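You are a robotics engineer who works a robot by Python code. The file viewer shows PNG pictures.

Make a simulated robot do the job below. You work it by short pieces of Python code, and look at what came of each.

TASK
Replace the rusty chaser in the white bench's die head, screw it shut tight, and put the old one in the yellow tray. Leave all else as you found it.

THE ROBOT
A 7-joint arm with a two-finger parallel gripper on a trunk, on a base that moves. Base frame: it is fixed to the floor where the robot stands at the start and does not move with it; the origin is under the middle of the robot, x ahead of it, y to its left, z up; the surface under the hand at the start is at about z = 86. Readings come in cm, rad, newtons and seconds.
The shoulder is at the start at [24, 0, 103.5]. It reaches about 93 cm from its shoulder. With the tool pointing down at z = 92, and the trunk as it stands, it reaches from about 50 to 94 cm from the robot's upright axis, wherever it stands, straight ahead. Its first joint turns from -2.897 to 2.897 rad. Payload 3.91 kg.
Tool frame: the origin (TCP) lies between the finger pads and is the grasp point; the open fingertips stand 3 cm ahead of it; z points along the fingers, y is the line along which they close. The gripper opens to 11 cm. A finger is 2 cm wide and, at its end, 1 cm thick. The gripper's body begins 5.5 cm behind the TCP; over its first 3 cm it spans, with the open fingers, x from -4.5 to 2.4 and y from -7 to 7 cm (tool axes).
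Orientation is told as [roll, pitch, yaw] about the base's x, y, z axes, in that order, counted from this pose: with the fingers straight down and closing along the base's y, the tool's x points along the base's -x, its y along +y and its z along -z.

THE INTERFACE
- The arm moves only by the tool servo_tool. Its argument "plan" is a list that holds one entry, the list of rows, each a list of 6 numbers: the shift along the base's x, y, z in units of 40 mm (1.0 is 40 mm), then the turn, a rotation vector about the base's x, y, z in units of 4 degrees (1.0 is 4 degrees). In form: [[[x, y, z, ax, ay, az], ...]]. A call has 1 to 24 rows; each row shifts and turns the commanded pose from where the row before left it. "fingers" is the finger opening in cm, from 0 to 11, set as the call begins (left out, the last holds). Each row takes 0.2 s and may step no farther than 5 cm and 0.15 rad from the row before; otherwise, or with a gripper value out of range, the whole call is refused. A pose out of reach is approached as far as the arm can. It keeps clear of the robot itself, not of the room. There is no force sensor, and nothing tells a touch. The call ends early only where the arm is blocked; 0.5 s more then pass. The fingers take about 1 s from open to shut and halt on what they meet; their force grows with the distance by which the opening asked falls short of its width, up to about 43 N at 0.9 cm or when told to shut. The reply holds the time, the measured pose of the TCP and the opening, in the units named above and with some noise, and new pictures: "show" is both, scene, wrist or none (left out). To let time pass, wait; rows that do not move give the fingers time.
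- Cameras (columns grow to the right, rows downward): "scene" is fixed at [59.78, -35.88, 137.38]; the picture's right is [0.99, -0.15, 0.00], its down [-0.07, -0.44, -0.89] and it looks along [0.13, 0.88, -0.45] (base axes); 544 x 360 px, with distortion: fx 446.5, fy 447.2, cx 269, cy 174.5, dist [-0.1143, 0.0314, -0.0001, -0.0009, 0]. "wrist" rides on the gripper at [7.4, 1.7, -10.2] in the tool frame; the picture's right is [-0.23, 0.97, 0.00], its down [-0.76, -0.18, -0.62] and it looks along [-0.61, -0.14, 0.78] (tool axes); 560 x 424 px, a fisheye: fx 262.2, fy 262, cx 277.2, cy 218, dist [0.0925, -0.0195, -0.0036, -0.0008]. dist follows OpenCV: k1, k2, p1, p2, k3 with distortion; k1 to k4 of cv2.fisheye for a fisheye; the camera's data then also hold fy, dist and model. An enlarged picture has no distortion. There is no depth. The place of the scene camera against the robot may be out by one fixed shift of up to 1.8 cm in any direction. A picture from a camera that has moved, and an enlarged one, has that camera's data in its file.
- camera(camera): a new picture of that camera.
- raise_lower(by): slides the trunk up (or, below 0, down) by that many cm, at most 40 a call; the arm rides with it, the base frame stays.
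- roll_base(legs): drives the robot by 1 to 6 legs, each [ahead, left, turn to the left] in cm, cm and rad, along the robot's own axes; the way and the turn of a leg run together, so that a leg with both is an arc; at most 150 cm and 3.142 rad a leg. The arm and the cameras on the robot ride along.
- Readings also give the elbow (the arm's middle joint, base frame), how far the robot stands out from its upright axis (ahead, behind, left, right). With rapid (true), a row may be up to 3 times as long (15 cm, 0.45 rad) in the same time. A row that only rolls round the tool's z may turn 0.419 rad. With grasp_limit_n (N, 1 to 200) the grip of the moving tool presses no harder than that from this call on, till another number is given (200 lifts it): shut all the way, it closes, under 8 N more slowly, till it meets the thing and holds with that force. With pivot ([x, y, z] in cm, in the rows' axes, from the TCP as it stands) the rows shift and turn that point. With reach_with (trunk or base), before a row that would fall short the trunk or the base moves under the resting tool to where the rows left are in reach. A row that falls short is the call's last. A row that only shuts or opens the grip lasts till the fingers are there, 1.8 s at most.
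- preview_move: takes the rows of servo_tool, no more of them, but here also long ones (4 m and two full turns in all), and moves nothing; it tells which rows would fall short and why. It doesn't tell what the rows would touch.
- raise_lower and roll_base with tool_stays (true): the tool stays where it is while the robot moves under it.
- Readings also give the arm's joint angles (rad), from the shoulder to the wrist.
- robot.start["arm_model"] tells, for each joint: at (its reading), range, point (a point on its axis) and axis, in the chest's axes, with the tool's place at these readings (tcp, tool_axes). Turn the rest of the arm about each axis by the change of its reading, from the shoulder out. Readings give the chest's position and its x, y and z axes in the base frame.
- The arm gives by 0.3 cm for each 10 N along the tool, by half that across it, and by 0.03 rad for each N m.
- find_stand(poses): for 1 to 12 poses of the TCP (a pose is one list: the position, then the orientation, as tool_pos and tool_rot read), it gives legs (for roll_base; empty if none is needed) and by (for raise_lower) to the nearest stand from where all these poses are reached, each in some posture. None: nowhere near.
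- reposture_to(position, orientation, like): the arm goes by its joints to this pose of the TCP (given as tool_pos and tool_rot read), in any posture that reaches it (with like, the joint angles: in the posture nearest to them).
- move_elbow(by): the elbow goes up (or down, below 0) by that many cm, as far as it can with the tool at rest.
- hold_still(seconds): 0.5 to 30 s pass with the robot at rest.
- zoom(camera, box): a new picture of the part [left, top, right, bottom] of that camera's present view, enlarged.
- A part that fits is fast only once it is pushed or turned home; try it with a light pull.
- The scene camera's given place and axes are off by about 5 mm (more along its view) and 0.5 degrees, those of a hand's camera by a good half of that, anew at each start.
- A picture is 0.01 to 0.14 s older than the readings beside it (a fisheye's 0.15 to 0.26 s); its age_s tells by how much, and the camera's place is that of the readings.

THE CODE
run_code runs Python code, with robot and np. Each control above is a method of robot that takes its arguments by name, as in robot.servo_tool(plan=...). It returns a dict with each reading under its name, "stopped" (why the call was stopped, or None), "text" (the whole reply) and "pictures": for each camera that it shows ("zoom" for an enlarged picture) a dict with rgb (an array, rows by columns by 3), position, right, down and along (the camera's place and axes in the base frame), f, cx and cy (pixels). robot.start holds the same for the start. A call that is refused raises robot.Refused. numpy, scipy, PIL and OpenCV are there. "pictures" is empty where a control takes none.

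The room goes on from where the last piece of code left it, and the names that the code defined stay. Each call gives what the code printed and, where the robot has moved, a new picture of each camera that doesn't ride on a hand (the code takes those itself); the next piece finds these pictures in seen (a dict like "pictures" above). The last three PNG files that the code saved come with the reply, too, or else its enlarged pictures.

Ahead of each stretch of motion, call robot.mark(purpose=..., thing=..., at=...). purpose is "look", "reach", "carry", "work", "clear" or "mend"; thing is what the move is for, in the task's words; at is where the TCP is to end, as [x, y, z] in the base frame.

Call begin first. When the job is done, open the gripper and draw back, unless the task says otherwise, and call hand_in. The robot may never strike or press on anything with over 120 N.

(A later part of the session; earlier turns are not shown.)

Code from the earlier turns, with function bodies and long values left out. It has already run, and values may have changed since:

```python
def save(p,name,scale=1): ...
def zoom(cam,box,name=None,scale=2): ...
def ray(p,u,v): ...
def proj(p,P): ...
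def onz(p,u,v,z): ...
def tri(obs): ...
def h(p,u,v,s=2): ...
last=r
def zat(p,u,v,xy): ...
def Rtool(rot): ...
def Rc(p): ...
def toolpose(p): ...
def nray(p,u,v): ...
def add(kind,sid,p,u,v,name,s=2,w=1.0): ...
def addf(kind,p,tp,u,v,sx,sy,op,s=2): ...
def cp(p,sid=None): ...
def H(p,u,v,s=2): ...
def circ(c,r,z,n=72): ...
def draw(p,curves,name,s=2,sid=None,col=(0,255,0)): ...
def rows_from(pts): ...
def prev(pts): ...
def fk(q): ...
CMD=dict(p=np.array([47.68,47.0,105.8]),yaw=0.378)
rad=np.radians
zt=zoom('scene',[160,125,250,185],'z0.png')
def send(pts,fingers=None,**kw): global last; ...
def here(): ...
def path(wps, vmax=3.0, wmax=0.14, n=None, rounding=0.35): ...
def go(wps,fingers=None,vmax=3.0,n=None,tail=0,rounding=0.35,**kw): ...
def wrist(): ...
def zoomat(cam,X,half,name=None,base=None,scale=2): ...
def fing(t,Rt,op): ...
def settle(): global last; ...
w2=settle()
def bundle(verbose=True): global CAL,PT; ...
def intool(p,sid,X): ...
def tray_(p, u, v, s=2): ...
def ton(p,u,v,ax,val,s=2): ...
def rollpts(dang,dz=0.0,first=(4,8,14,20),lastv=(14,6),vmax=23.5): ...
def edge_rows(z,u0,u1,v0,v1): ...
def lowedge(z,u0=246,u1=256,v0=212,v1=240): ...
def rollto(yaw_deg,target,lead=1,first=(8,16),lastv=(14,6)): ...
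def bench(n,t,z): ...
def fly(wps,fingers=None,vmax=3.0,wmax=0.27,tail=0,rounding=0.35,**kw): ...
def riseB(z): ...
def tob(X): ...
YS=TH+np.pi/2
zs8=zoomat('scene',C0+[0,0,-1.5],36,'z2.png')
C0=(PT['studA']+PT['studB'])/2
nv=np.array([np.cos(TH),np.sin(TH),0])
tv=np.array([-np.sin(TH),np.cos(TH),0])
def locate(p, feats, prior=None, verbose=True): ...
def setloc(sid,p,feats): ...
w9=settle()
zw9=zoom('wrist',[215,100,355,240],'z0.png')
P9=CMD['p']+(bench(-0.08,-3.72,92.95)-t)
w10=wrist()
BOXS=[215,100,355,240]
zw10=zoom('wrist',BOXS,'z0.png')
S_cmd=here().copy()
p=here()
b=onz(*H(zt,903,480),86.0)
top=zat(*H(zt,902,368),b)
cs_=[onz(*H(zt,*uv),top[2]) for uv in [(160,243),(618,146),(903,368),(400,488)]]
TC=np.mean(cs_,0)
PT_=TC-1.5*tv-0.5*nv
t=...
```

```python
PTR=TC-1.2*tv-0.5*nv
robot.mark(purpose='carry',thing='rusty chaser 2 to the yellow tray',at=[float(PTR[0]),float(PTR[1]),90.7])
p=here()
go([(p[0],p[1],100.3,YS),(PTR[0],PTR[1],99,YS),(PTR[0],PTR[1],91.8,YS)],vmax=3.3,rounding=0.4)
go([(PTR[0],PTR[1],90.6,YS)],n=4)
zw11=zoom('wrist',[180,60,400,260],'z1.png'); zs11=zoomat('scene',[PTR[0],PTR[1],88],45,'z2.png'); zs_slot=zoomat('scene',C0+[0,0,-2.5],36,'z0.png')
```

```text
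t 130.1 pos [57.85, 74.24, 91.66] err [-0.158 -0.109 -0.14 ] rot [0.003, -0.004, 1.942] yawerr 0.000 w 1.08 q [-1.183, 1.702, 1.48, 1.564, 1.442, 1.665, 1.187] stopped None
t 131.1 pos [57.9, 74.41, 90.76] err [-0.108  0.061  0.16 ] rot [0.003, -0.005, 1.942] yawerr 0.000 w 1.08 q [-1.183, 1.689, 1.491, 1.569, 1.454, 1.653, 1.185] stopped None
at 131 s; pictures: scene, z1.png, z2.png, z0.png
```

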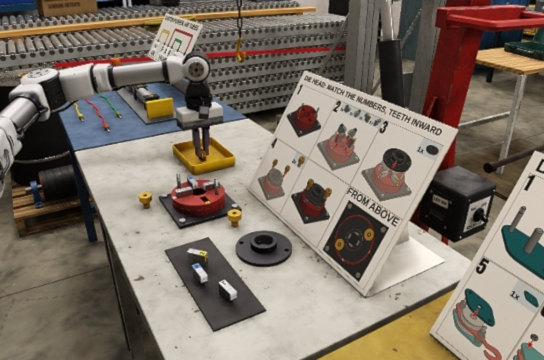

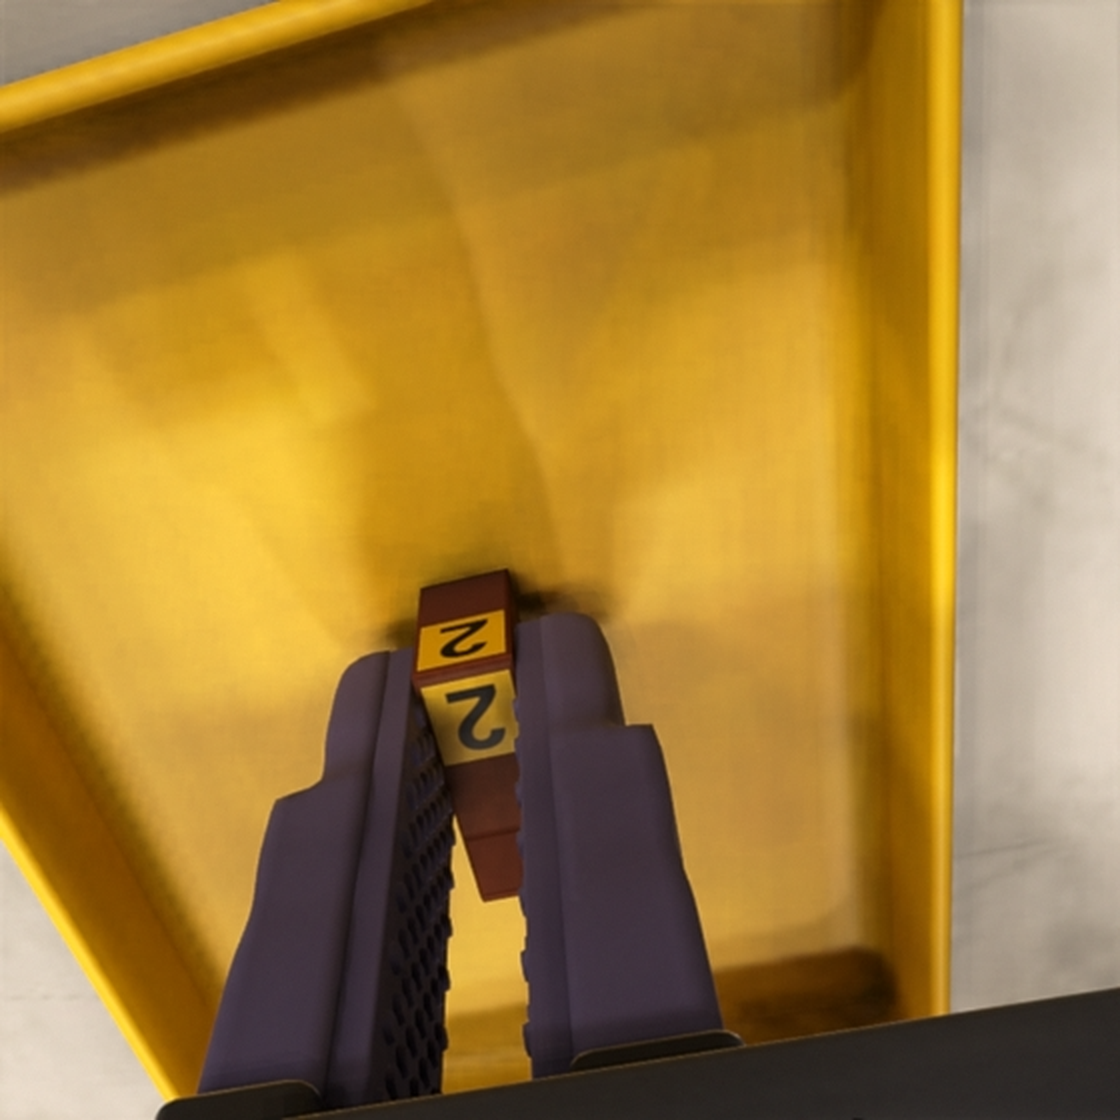

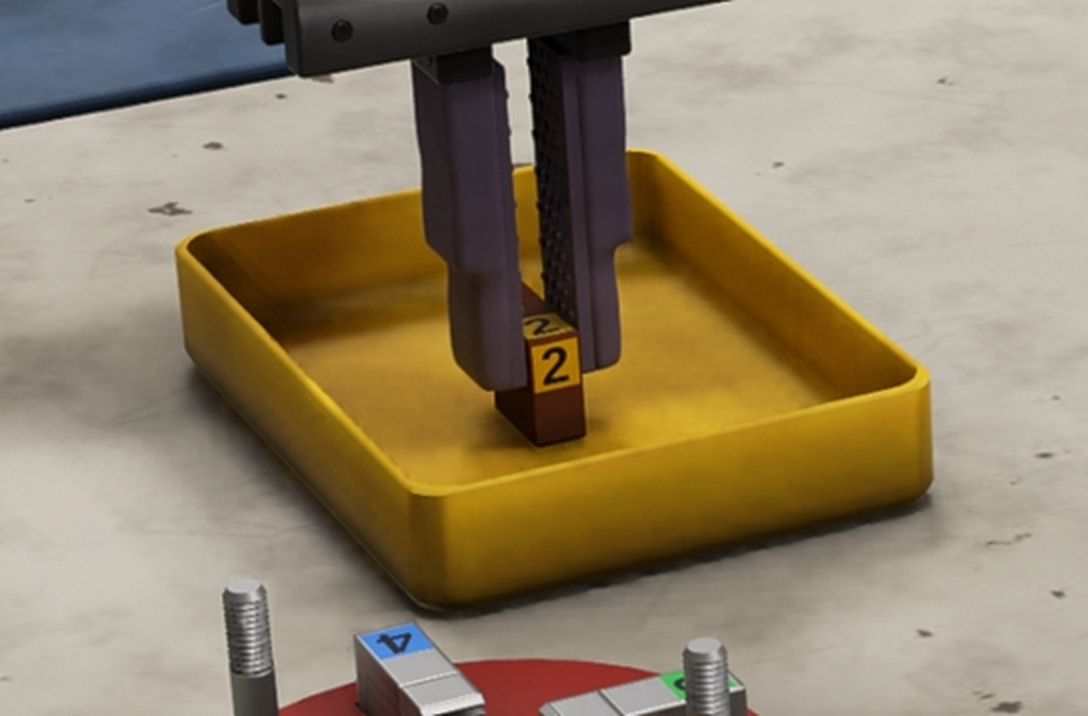

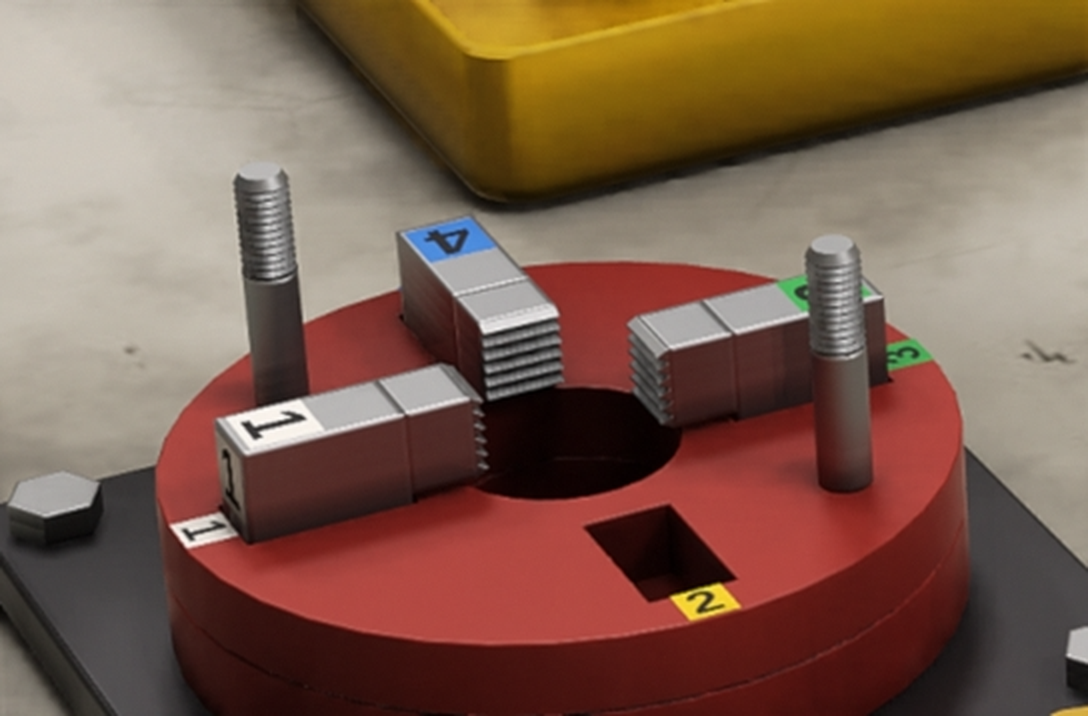

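```python
robot.mark(purpose='clear',thing='rusty chaser 2',at=[float(PTR[0]),float(PTR[1]),94.0])
p=here(); send([p,p+[0,0,0.7,0],p+[0,0,2.1,0],p+[0,0,3.7,0]],fingers=2.2)
YN=rad(153.8); bk=(PT['c2a']+PT['c2b'])/2; GN=bk+1.15*np.array([np.cos(YN),np.sin(YN),0]); print(GN)
robot.mark(purpose='reach',thing='new chaser 2',at=[float(GN[0]),float(GN[1]),90.9])
go([(p[0],p[1]-3,99.5,YS+0.05),(GN[0],GN[1]+4,99.0,YN-0.05),(GN[0],GN[1],92.9,YN)],vmax=3.6,rounding=0.45)
w12=settle(); zw12=zoom('wrist',BOXS,'z0.png'); zw12b=zoom('wrist',[140,20,420,270],'z1.png'); zs12=zoomat('scene',GN+[0,0,0],36,'z2.png')
```

```text
t 132.8 pos [57.96, 74.36, 94.4] err [-0.048  0.011  0.1  ] rot [0.003, -0.004, 1.942] yawerr 0.000 w 2.2 q [-1.176, 1.737, 1.449, 1.541, 1.408, 1.698, 1.194] stopped None
[56.952 29.752 88.979]
t 136.4 pos [56.85, 29.57, 92.97] err [-0.102 -0.182  0.07 ] rot [-0.005, -0.002, 2.683] yawerr -0.001 w 2.2 q [-0.588, 1.906, 1.464, 2.152, 1.234, 1.478, -0.728] stopped None
rest: pos [56.83, 29.56, 93.0] err [-0.122 -0.192  0.1  ] rot [-0.003, -0.002, 2.683] w 2.2
at 137 s; pictures: scene, z0.png, z1.png, z2.png
```

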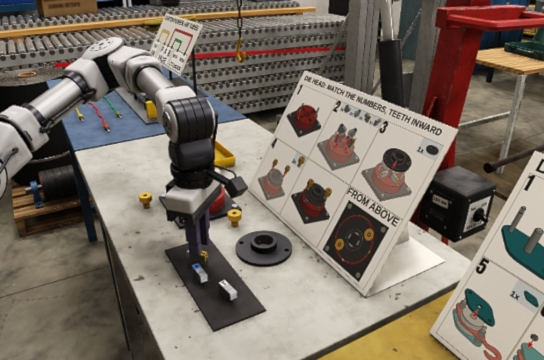

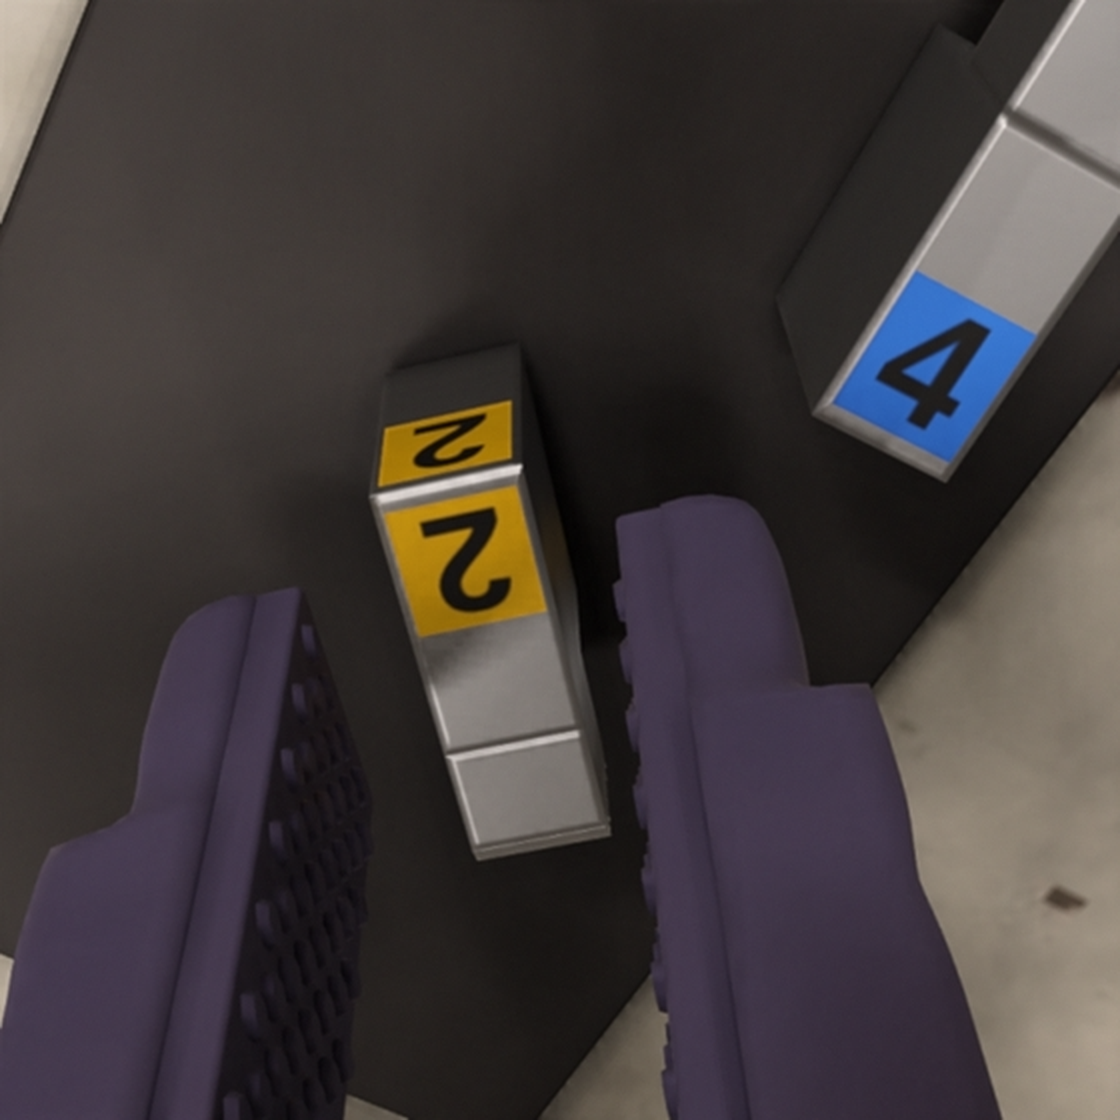

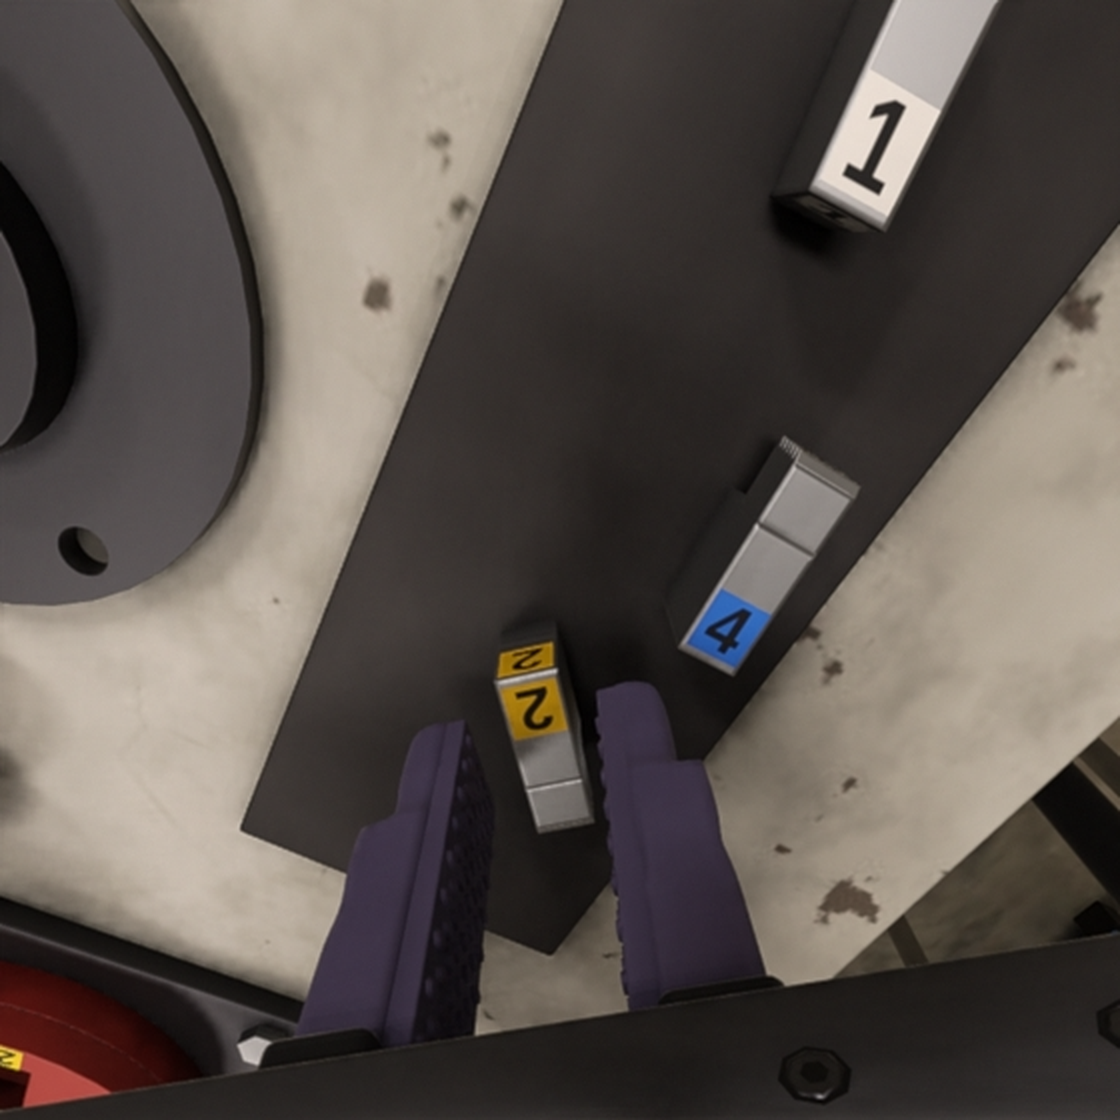

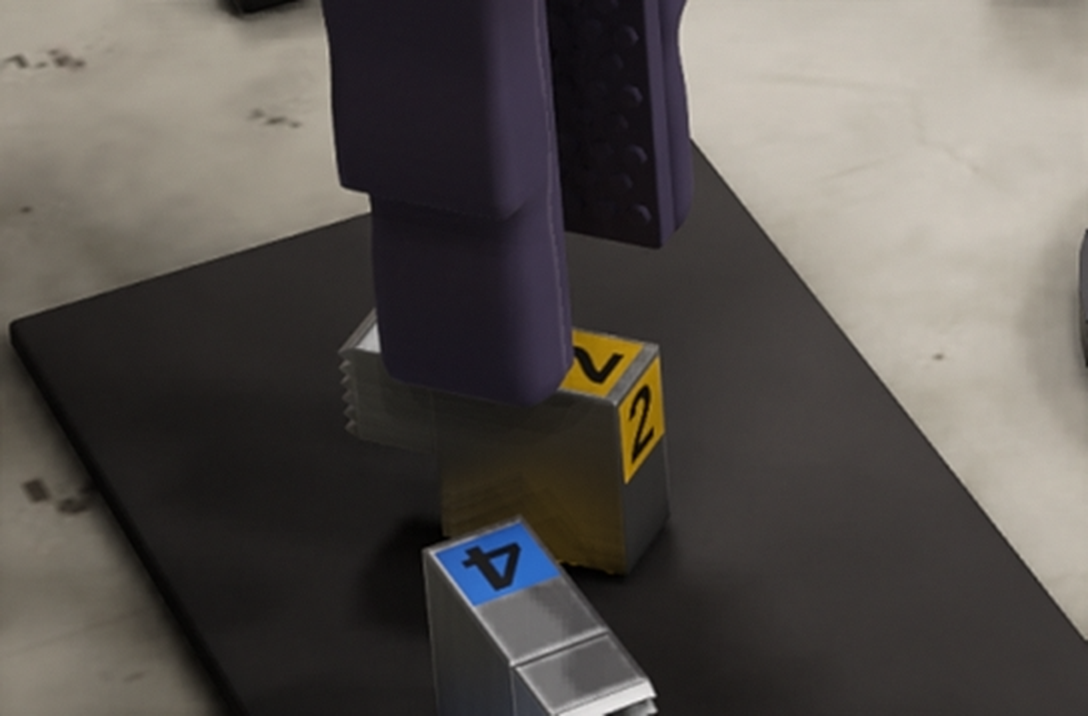

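```python
t,eu=setloc(12,w12,[(zw12,371,495,'c2b'),(zw12,522,465,'c2a'),(zw12,813,412,'c4b'),(zw12,946,480,'c4a'),(zw12b,241,829,'m4'),(zw12b,553,953,'m3'),(zw12b,376,294,'T_s1')])
zt_=t[2]-88.98; print(zt_)
pts={k:ton(zw12,*uv,2,zt_) for k,uv in dict(bp=(384,514),bn=(518,486),fp=(419,638),fn=(548,611),Fp=(476,860),Fn=(610,835),Bp=(371,495),Bn=(522,465)).items()}
for k,v in pts.items(): print(k,v)
print('rusty in tool at grip'); 
for k,uv in dict(bp=(382,643),bn=(532,611),fp=(421,774),Fp=(486,1006),Bp=(366,622),Bn=(540,587)).items(): print(k,ton(zw10,*uv,2,92.919-90.99))
```

```text
loc [0.05 0.02 0.09] maxres 3.2 tool [56.925 29.663 92.9  ] bench [ -7.612 -20.026  92.9  ] deg [ -0.21    0.03  153.613]
3.920271547981116
bp [ 0.956 -0.599  3.92 ]
bn [0.942 0.46  3.92 ]
fp [-0.153 -0.613  3.92 ]
fn [-0.156  0.451  3.92 ]
Fp [-2.395 -0.69   3.92 ]
Fn [-2.406  0.504  3.92 ]
Bp [ 1.131 -0.654  3.92 ]
Bn [1.101 0.528 3.92 ]
rusty in tool at grip
bp [ 0.928 -0.526  1.929]
bn [0.929 0.539 1.929]
fp [-0.177 -0.539  1.929]
Fp [-2.42  -0.596  1.929]
Bp [ 1.111 -0.589  1.929]
Bn [1.094 0.632 1.929]
at 137 s; pictures: none, as the robot has not moved
```

```python
YN=rad(153.3); P12=CMD['p']+[0.03,0.065,-1.97]
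go([(*P12,YN)],n=4)
send([here()]*2,fingers=0)
zw13=zoom('wrist',BOXS,'z0.png'); zs13=zoomat('scene',GN+[0,0,0],36,'z2.png')
```

```text
t 137.9 pos [56.88, 29.82, 91.04] err [-0.102  0.003  0.11 ] rot [-0.005, -0.002, 2.674] yawerr -0.002 w 2.2 q [-0.588, 1.885, 1.504, 2.164, 1.274, 1.454, -0.723] stopped None
t 138.9 pos [56.86, 29.77, 91.03] err [-0.122 -0.047  0.1  ] rot [-0.003, -0.002, 2.674] yawerr -0.002 w 1.11 q [-0.586, 1.885, 1.504, 2.164, 1.274, 1.452, -0.724] stopped None
at 139 s; pictures: scene, z0.png, z2.png
```

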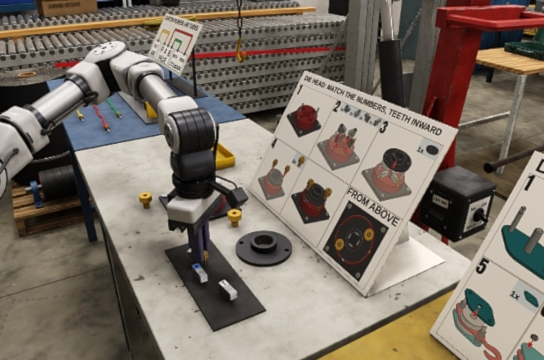

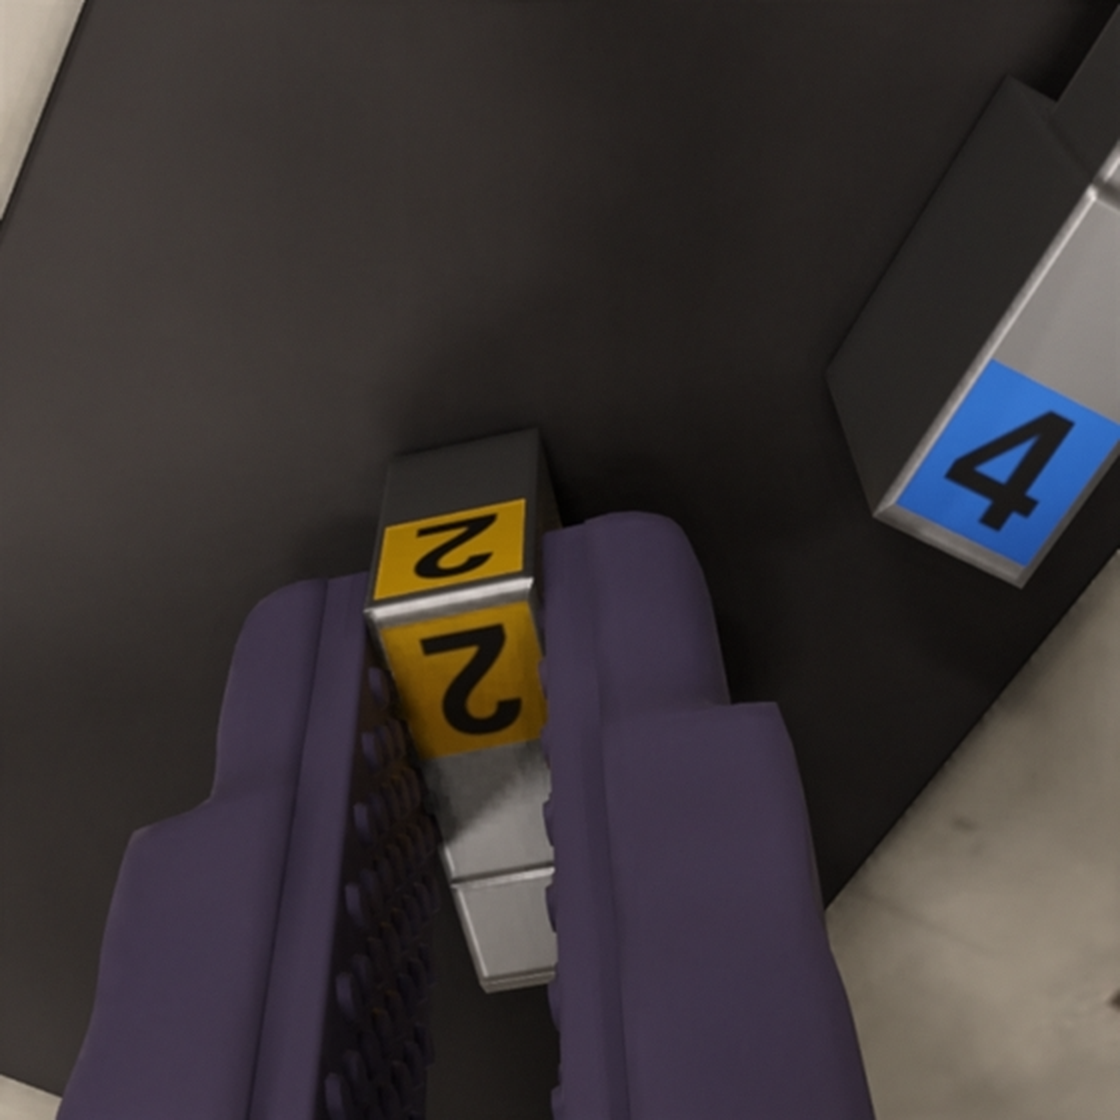

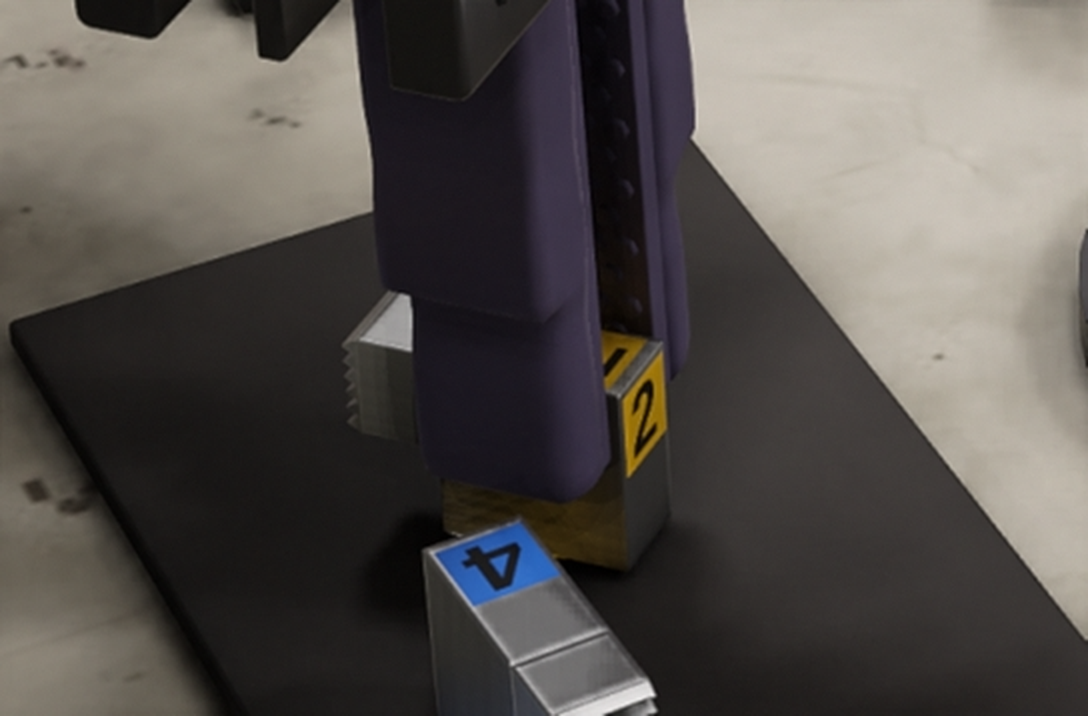

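```python
SS=S_cmd[:3]+0.1*tv+np.array([0.08,0,0])
robot.mark(purpose='carry',thing='new chaser 2 into slot 2',at=[float(v) for v in SS])
p=here()
go([(p[0],p[1],97.0,YN),(SS[0],SS[1],98.0,YS),(SS[0],SS[1],94.55,YS)],vmax=2.6,rounding=0.4)
w14=settle(); zw14=zoom('wrist',BOXS,'z0.png'); zw14b=zoom('wrist',[160,20,400,260],'z1.png'); zs14=zoomat('scene',bench(0,-3.7,90.8),24,'z2.png')
```

```text
t 141.9 pos [58.04, 47.67, 94.62] err [ 0.021 -0.013  0.07 ] rot [-0.003, -0.003, 1.944] yawerr 0.002 w 1.11 q [-0.958, 1.714, 1.34, 2.059, 1.339, 1.707, 0.445] stopped None
rest: pos [58.05, 47.66, 94.65] err [ 0.031 -0.023  0.1  ] rot [-0.003, -0.003, 1.944] w 1.11
at 142 s; pictures: scene, z0.png, z1.png, z2.png
```

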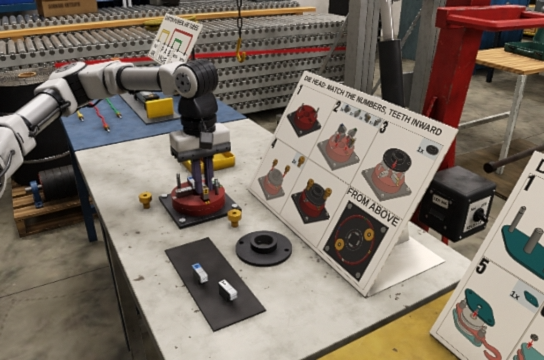

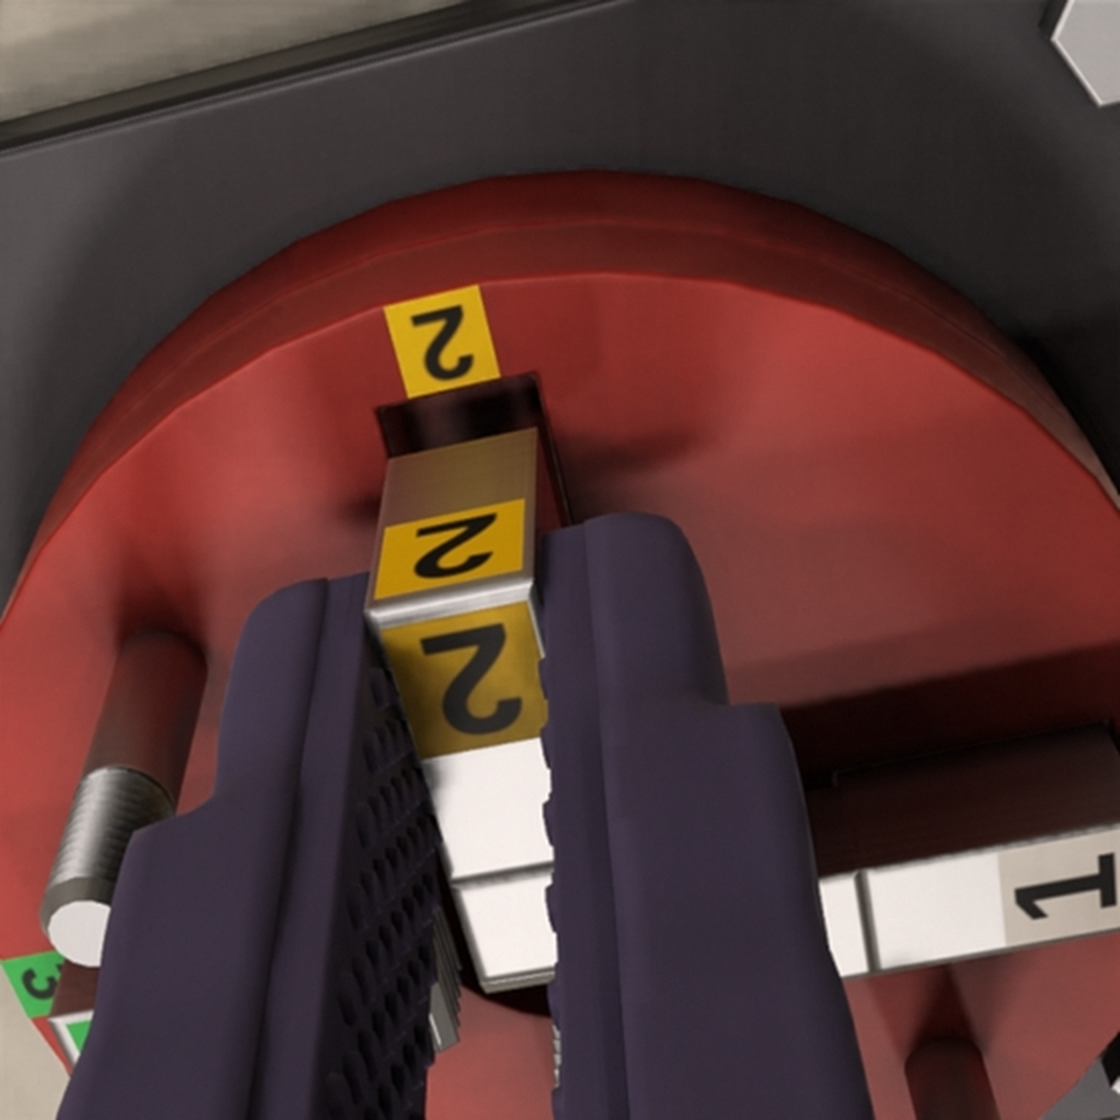

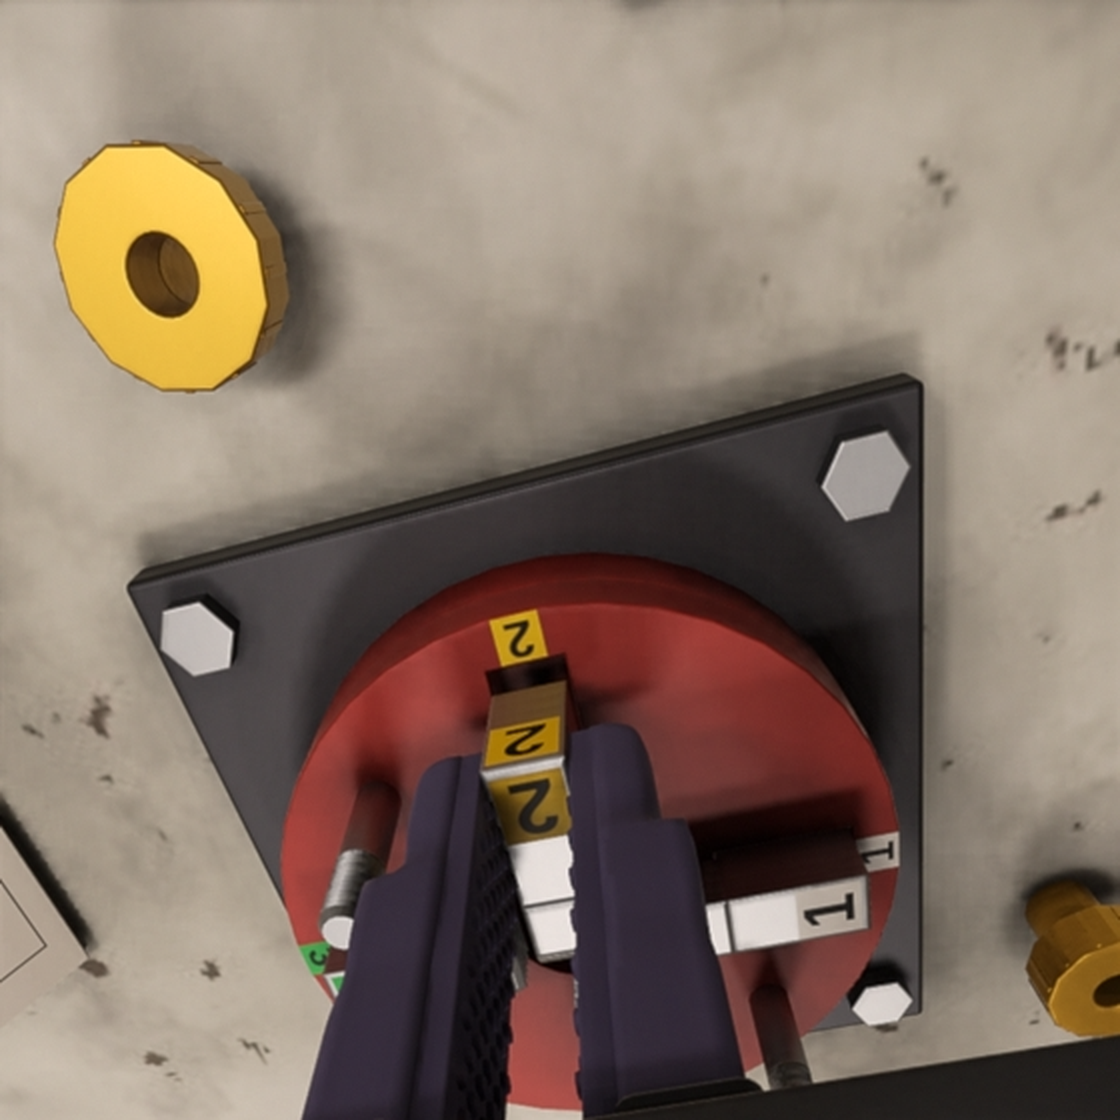

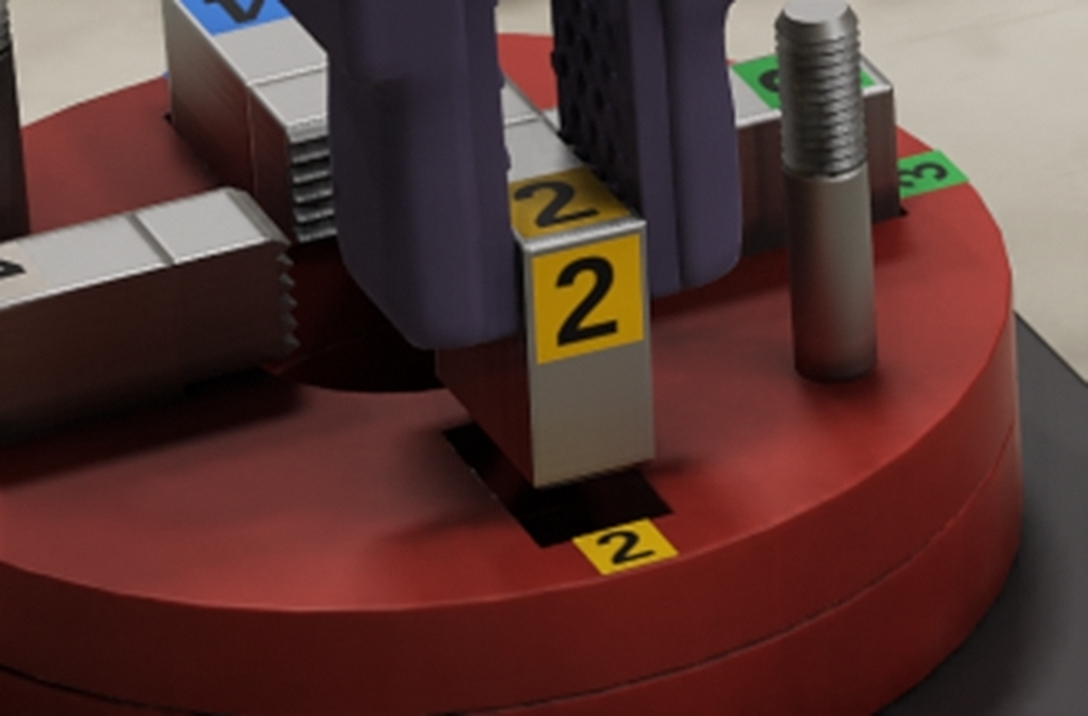

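```python
t,eu=setloc(14,w14,[(zw14,384,307,'L2op'),(zw14,479,285,'L2on'),(zw14b,197,639,'boltFR'),(zw14b,865,475,'boltNR'),(zw14b,163,274,'parkB'),(zw14b,882,1004,'boltNL'),(zw14,82,932,'studB')])
q=cp(zw14,14); qs=cp(zs14)
for nm,a_,b_ in [('L2op',(384,307),(678,553)),('L2on',(479,285),(603,575)),('slot+',(376,407),(671,513)),('slot-',(538,372),(541,549)),('bot+',(388,459),(653,458)),('bot-',(537,429),(535,489)),
                 ('labB+',(385,527),(643,338)),('labB-',(524,498),(538,364)),('labT+',(373,599),(639,234)),('labT-',(523,570),(533,261)),('top+',(382,630),(631,216)),('top-',(528,601),(524,240))]:
    X,e=tri([h(q,*a_),h(qs,*b_)]); print(nm,tob(X),e)
print('slot inner',[tob(onz(*H(zs_slot,*uv),89.6)) for uv in [(584,526),(670,505),(648,602),(738,578)]])
for nm,uv in dict(mid=(452,884),front=(486,993),lab=(421,760)).items(): print(nm,tob(onz(*h(q,*uv),t[2]-1.97)))
```

```text
loc [0.13 0.06 0.17] maxres 1.7 tool [58.081 47.718 94.615] bench [ 0.011 -3.619 94.615] deg [ -0.304  -0.025 111.358]
L2op [ 0.364 -5.762 89.614] [0.0, 0.0]
L2on [-0.385 -5.755 89.592] [0.01, 0.01]
slot+ [ 0.638 -4.97  89.567] [0.01, 0.01]
slot- [-0.674 -4.957 89.548] [0.01, 0.01]
bot+ [ 0.587 -4.722 90.045] [0.01, 0.01]
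bot- [-0.6   -4.702 90.038] [0.01, 0.01]
labB+ [ 0.541 -4.767 91.351] [0.0, 0.0]
labB- [-0.504 -4.768 91.364] [0.01, 0.01]
labT+ [ 0.575 -4.756 92.426] [0.0, 0.0]
labT- [-0.477 -4.739 92.418] [0.02, 0.02]
top+ [ 0.57  -4.562 92.523] [0.02, 0.02]
top- [-0.479 -4.568 92.557] [0.01, 0.01]
slot inner [array([-0.654, -2.535, 89.6  ]), array([ 0.641, -2.568, 89.6  ]), array([-0.681, -4.988, 89.6  ]), array([ 0.669, -4.984, 89.6  ])]
mid [ 0.591 -2.395 92.645]
front [ 0.591 -1.291 92.645]
lab [ 0.538 -3.529 92.645]
at 142 s; pictures: none, as the robot has not moved
```

```python
p=here(); tg=p[:3]-0.16*tv-0.02*nv+[0,0,-0.25]
send([(*(p[:3]+0.6*(tg-p[:3])),YS),(*tg,YS)])
w15=settle(); zw15=zoom('wrist',BOXS,'z0.png'); zs15=zoomat('scene',bench(0,-3.7,90.8),24,'z2.png')
```

```text
t 143.3 pos [58.1, 47.52, 94.41] err [ 0.041 -0.007  0.11 ] rot [-0.002, -0.003, 1.944] yawerr 0.002 w 1.11 q [-0.956, 1.712, 1.346, 2.061, 1.342, 1.702, 0.442] stopped None
rest: pos [58.08, 47.53, 94.42] err [0.021 0.003 0.12 ] rot [-0.003, -0.003, 1.944] w 1.11
at 144 s; pictures: scene, z0.png, z2.png
```

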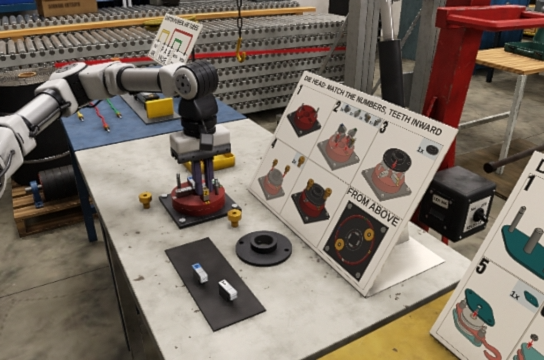

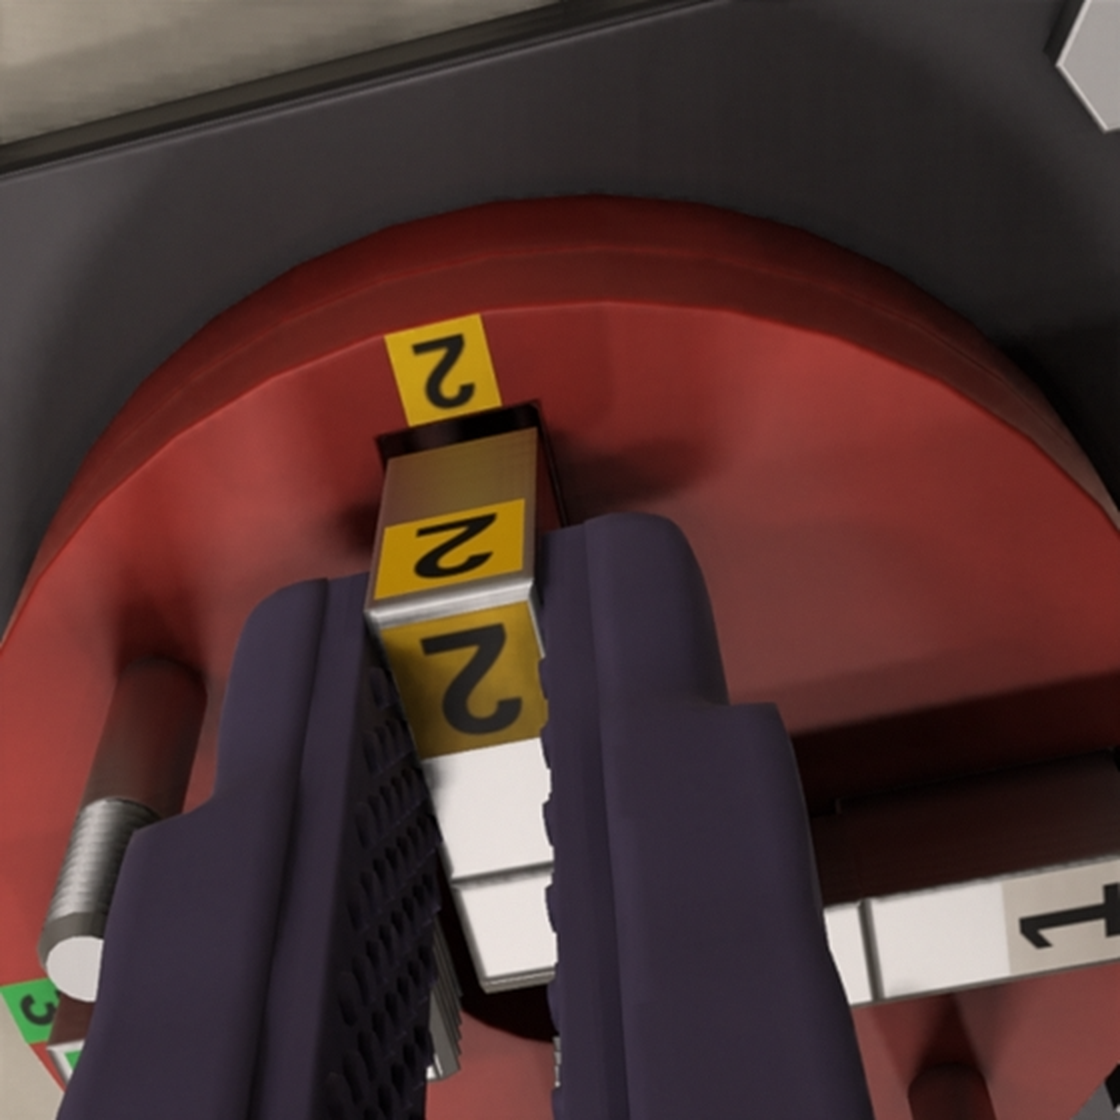

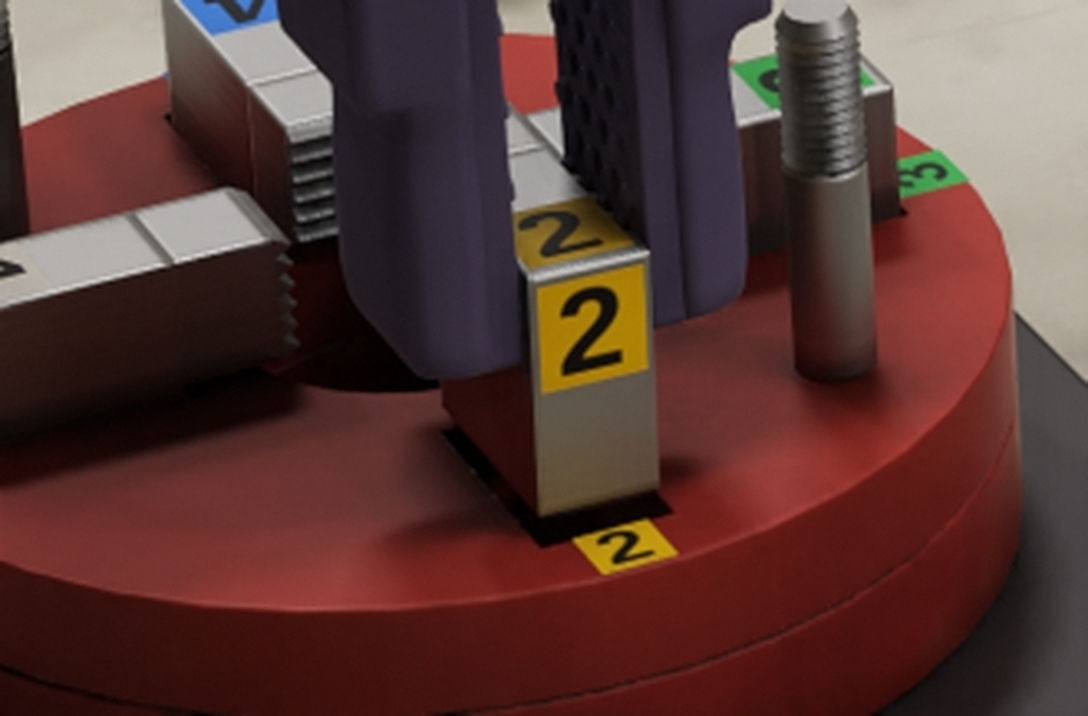

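```python
t,eu=setloc(15,w15,[(zw15,385,336,'L2op'),(zw15,481,314,'L2on'),(zw15,79,969,'studB')])
q=cp(zw15,15); qs=cp(zs15); R_={}
for nm,a_,b_ in [('slot+',(376,437),(671,513)),('slot-',(540,401),(541,549)),('bot+',(388,459),(658,488)),('bot-',(537,429),(540,518)),('labB+',(385,527),(648,368)),('labB-',(524,498),(543,394))]:
    X,e=tri([h(q,*a_),h(qs,*b_)]); R_[nm]=tob(X); print(nm,tob(X),e)
dn=(R_['slot+'][0]+R_['slot-'][0]-R_['bot+'][0]-R_['bot-'][0])/2; dt=(R_['slot+'][1]+R_['slot-'][1])/2+0.055-(R_['labB+'][1]+R_['labB-'][1])/2; print(dn,dt)
if abs(dn)<0.05 and abs(dt)<0.06:
    p=here(); p[:3]+=dn*nv+dt*tv
    send([p+[0,0,-z,0] for z in (0.15,0.35,0.6,0.85)])
    zw16=zoom('wrist',BOXS,'z0.png'); zs16=zoomat('scene',bench(0,-3.7,90.8),24,'z2.png')
```

```text
loc [-0.02 -0.01  0.19] maxres 1.5 tool [58.112 47.6   94.313] bench [-0.004 -3.74  94.313] deg [ -0.329  -0.145 111.496]
slot+ [ 0.646 -4.954 89.557] [0.01, 0.01]
slot- [-0.672 -4.955 89.547] [0.01, 0.01]
bot+ [ 0.566 -4.856 89.797] [0.01, 0.01]
bot- [-0.62  -4.845 89.807] [0.01, 0.01]
labB+ [ 0.517 -4.909 91.11 ] [0.0, 0.0]
labB- [-0.526 -4.913 91.125] [0.01, 0.01]
0.013707584607302148 0.011505683809319045
t 144.9 pos [58.05, 47.59, 93.56] err [-0.017  0.047  0.11 ] rot [-0.003, -0.003, 1.944] yawerr 0.002 w 1.11 q [-0.956, 1.702, 1.361, 2.066, 1.358, 1.691, 0.442] stopped None
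at 145 s; pictures: scene, z0.png, z2.png
```

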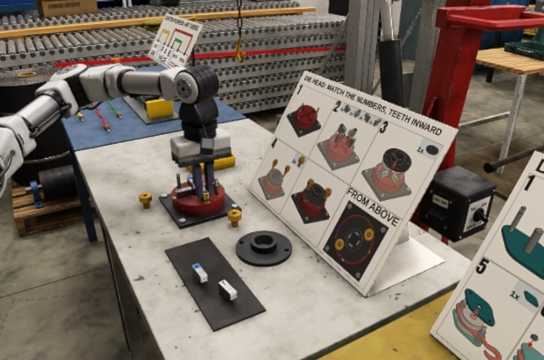

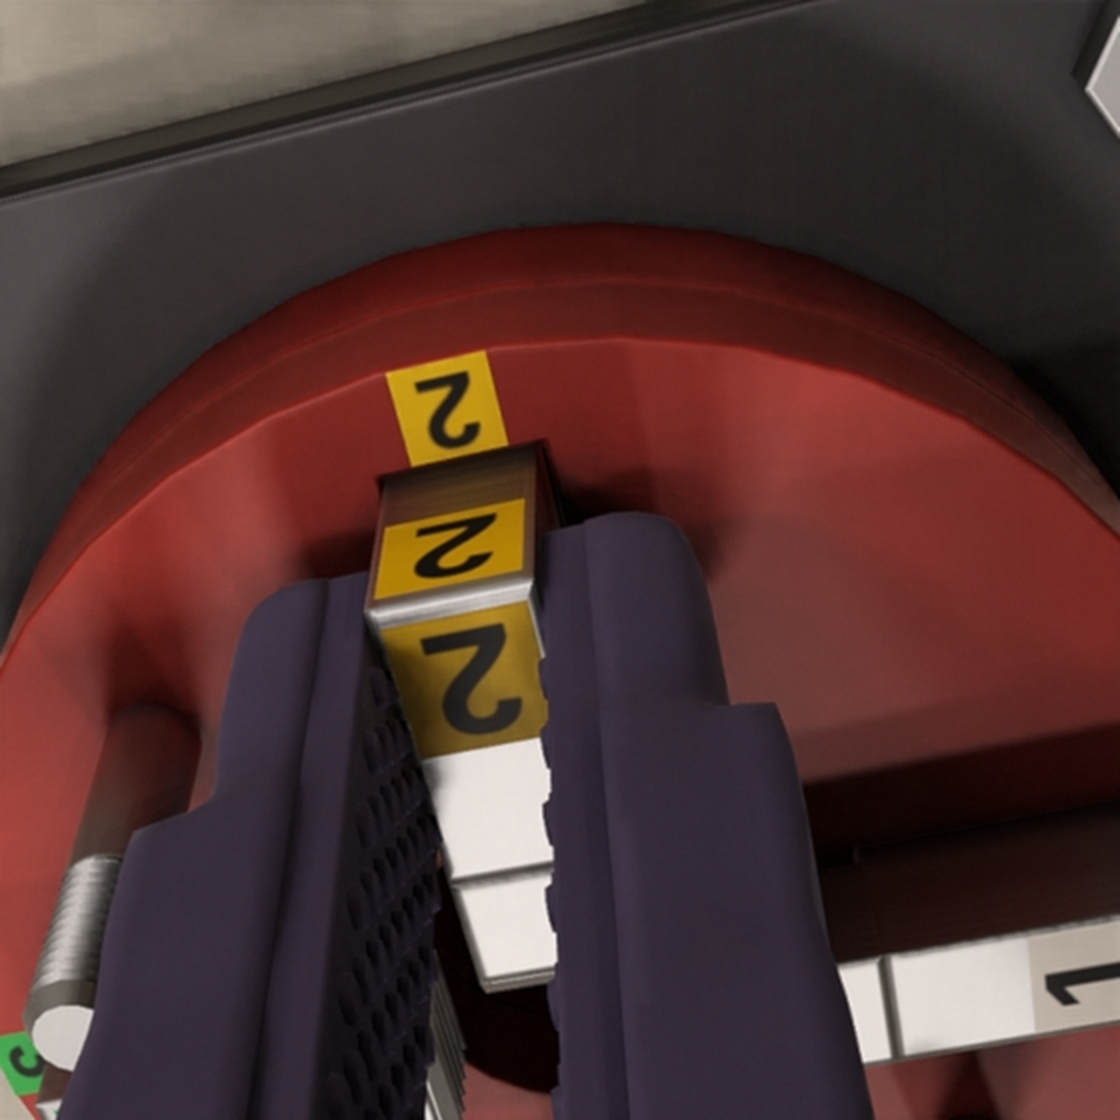

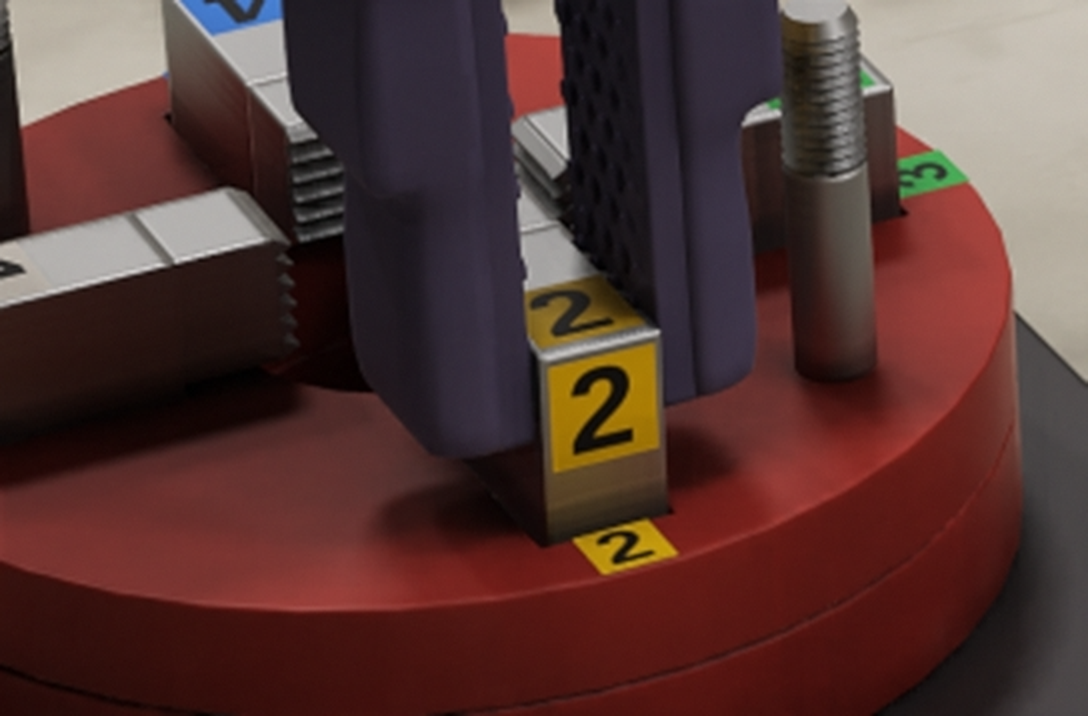

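```python
robot.mark(purpose='work',thing='new chaser 2 (press home)',at=[float(v) for v in CMD['p']+[0,0,-0.6]])
p=here(); send([p+[0,0,-z,0] for z in (0.25,0.5,0.7,0.85)])
zw16=zoom('wrist',BOXS,'z0.png'); zs16=zoomat('scene',C0+[0,0,-1.5],36); 
draw(zs16,[np.array([PT[k]]) for k in ('R2bp','R2bn')],'z2.png'); save(zs8,'z1.png',2)
```

```text
t 145.9 pos [58.1, 47.52, 93.08] err [ 0.033 -0.023  0.48 ] rot [-0.008, -0.002, 1.942] yawerr 0.000 w 1.11 q [-0.96, 1.695, 1.37, 2.075, 1.37, 1.682, 0.438] stopped None
at 146 s; pictures: scene, z0.png, z2.png, z1.png
```

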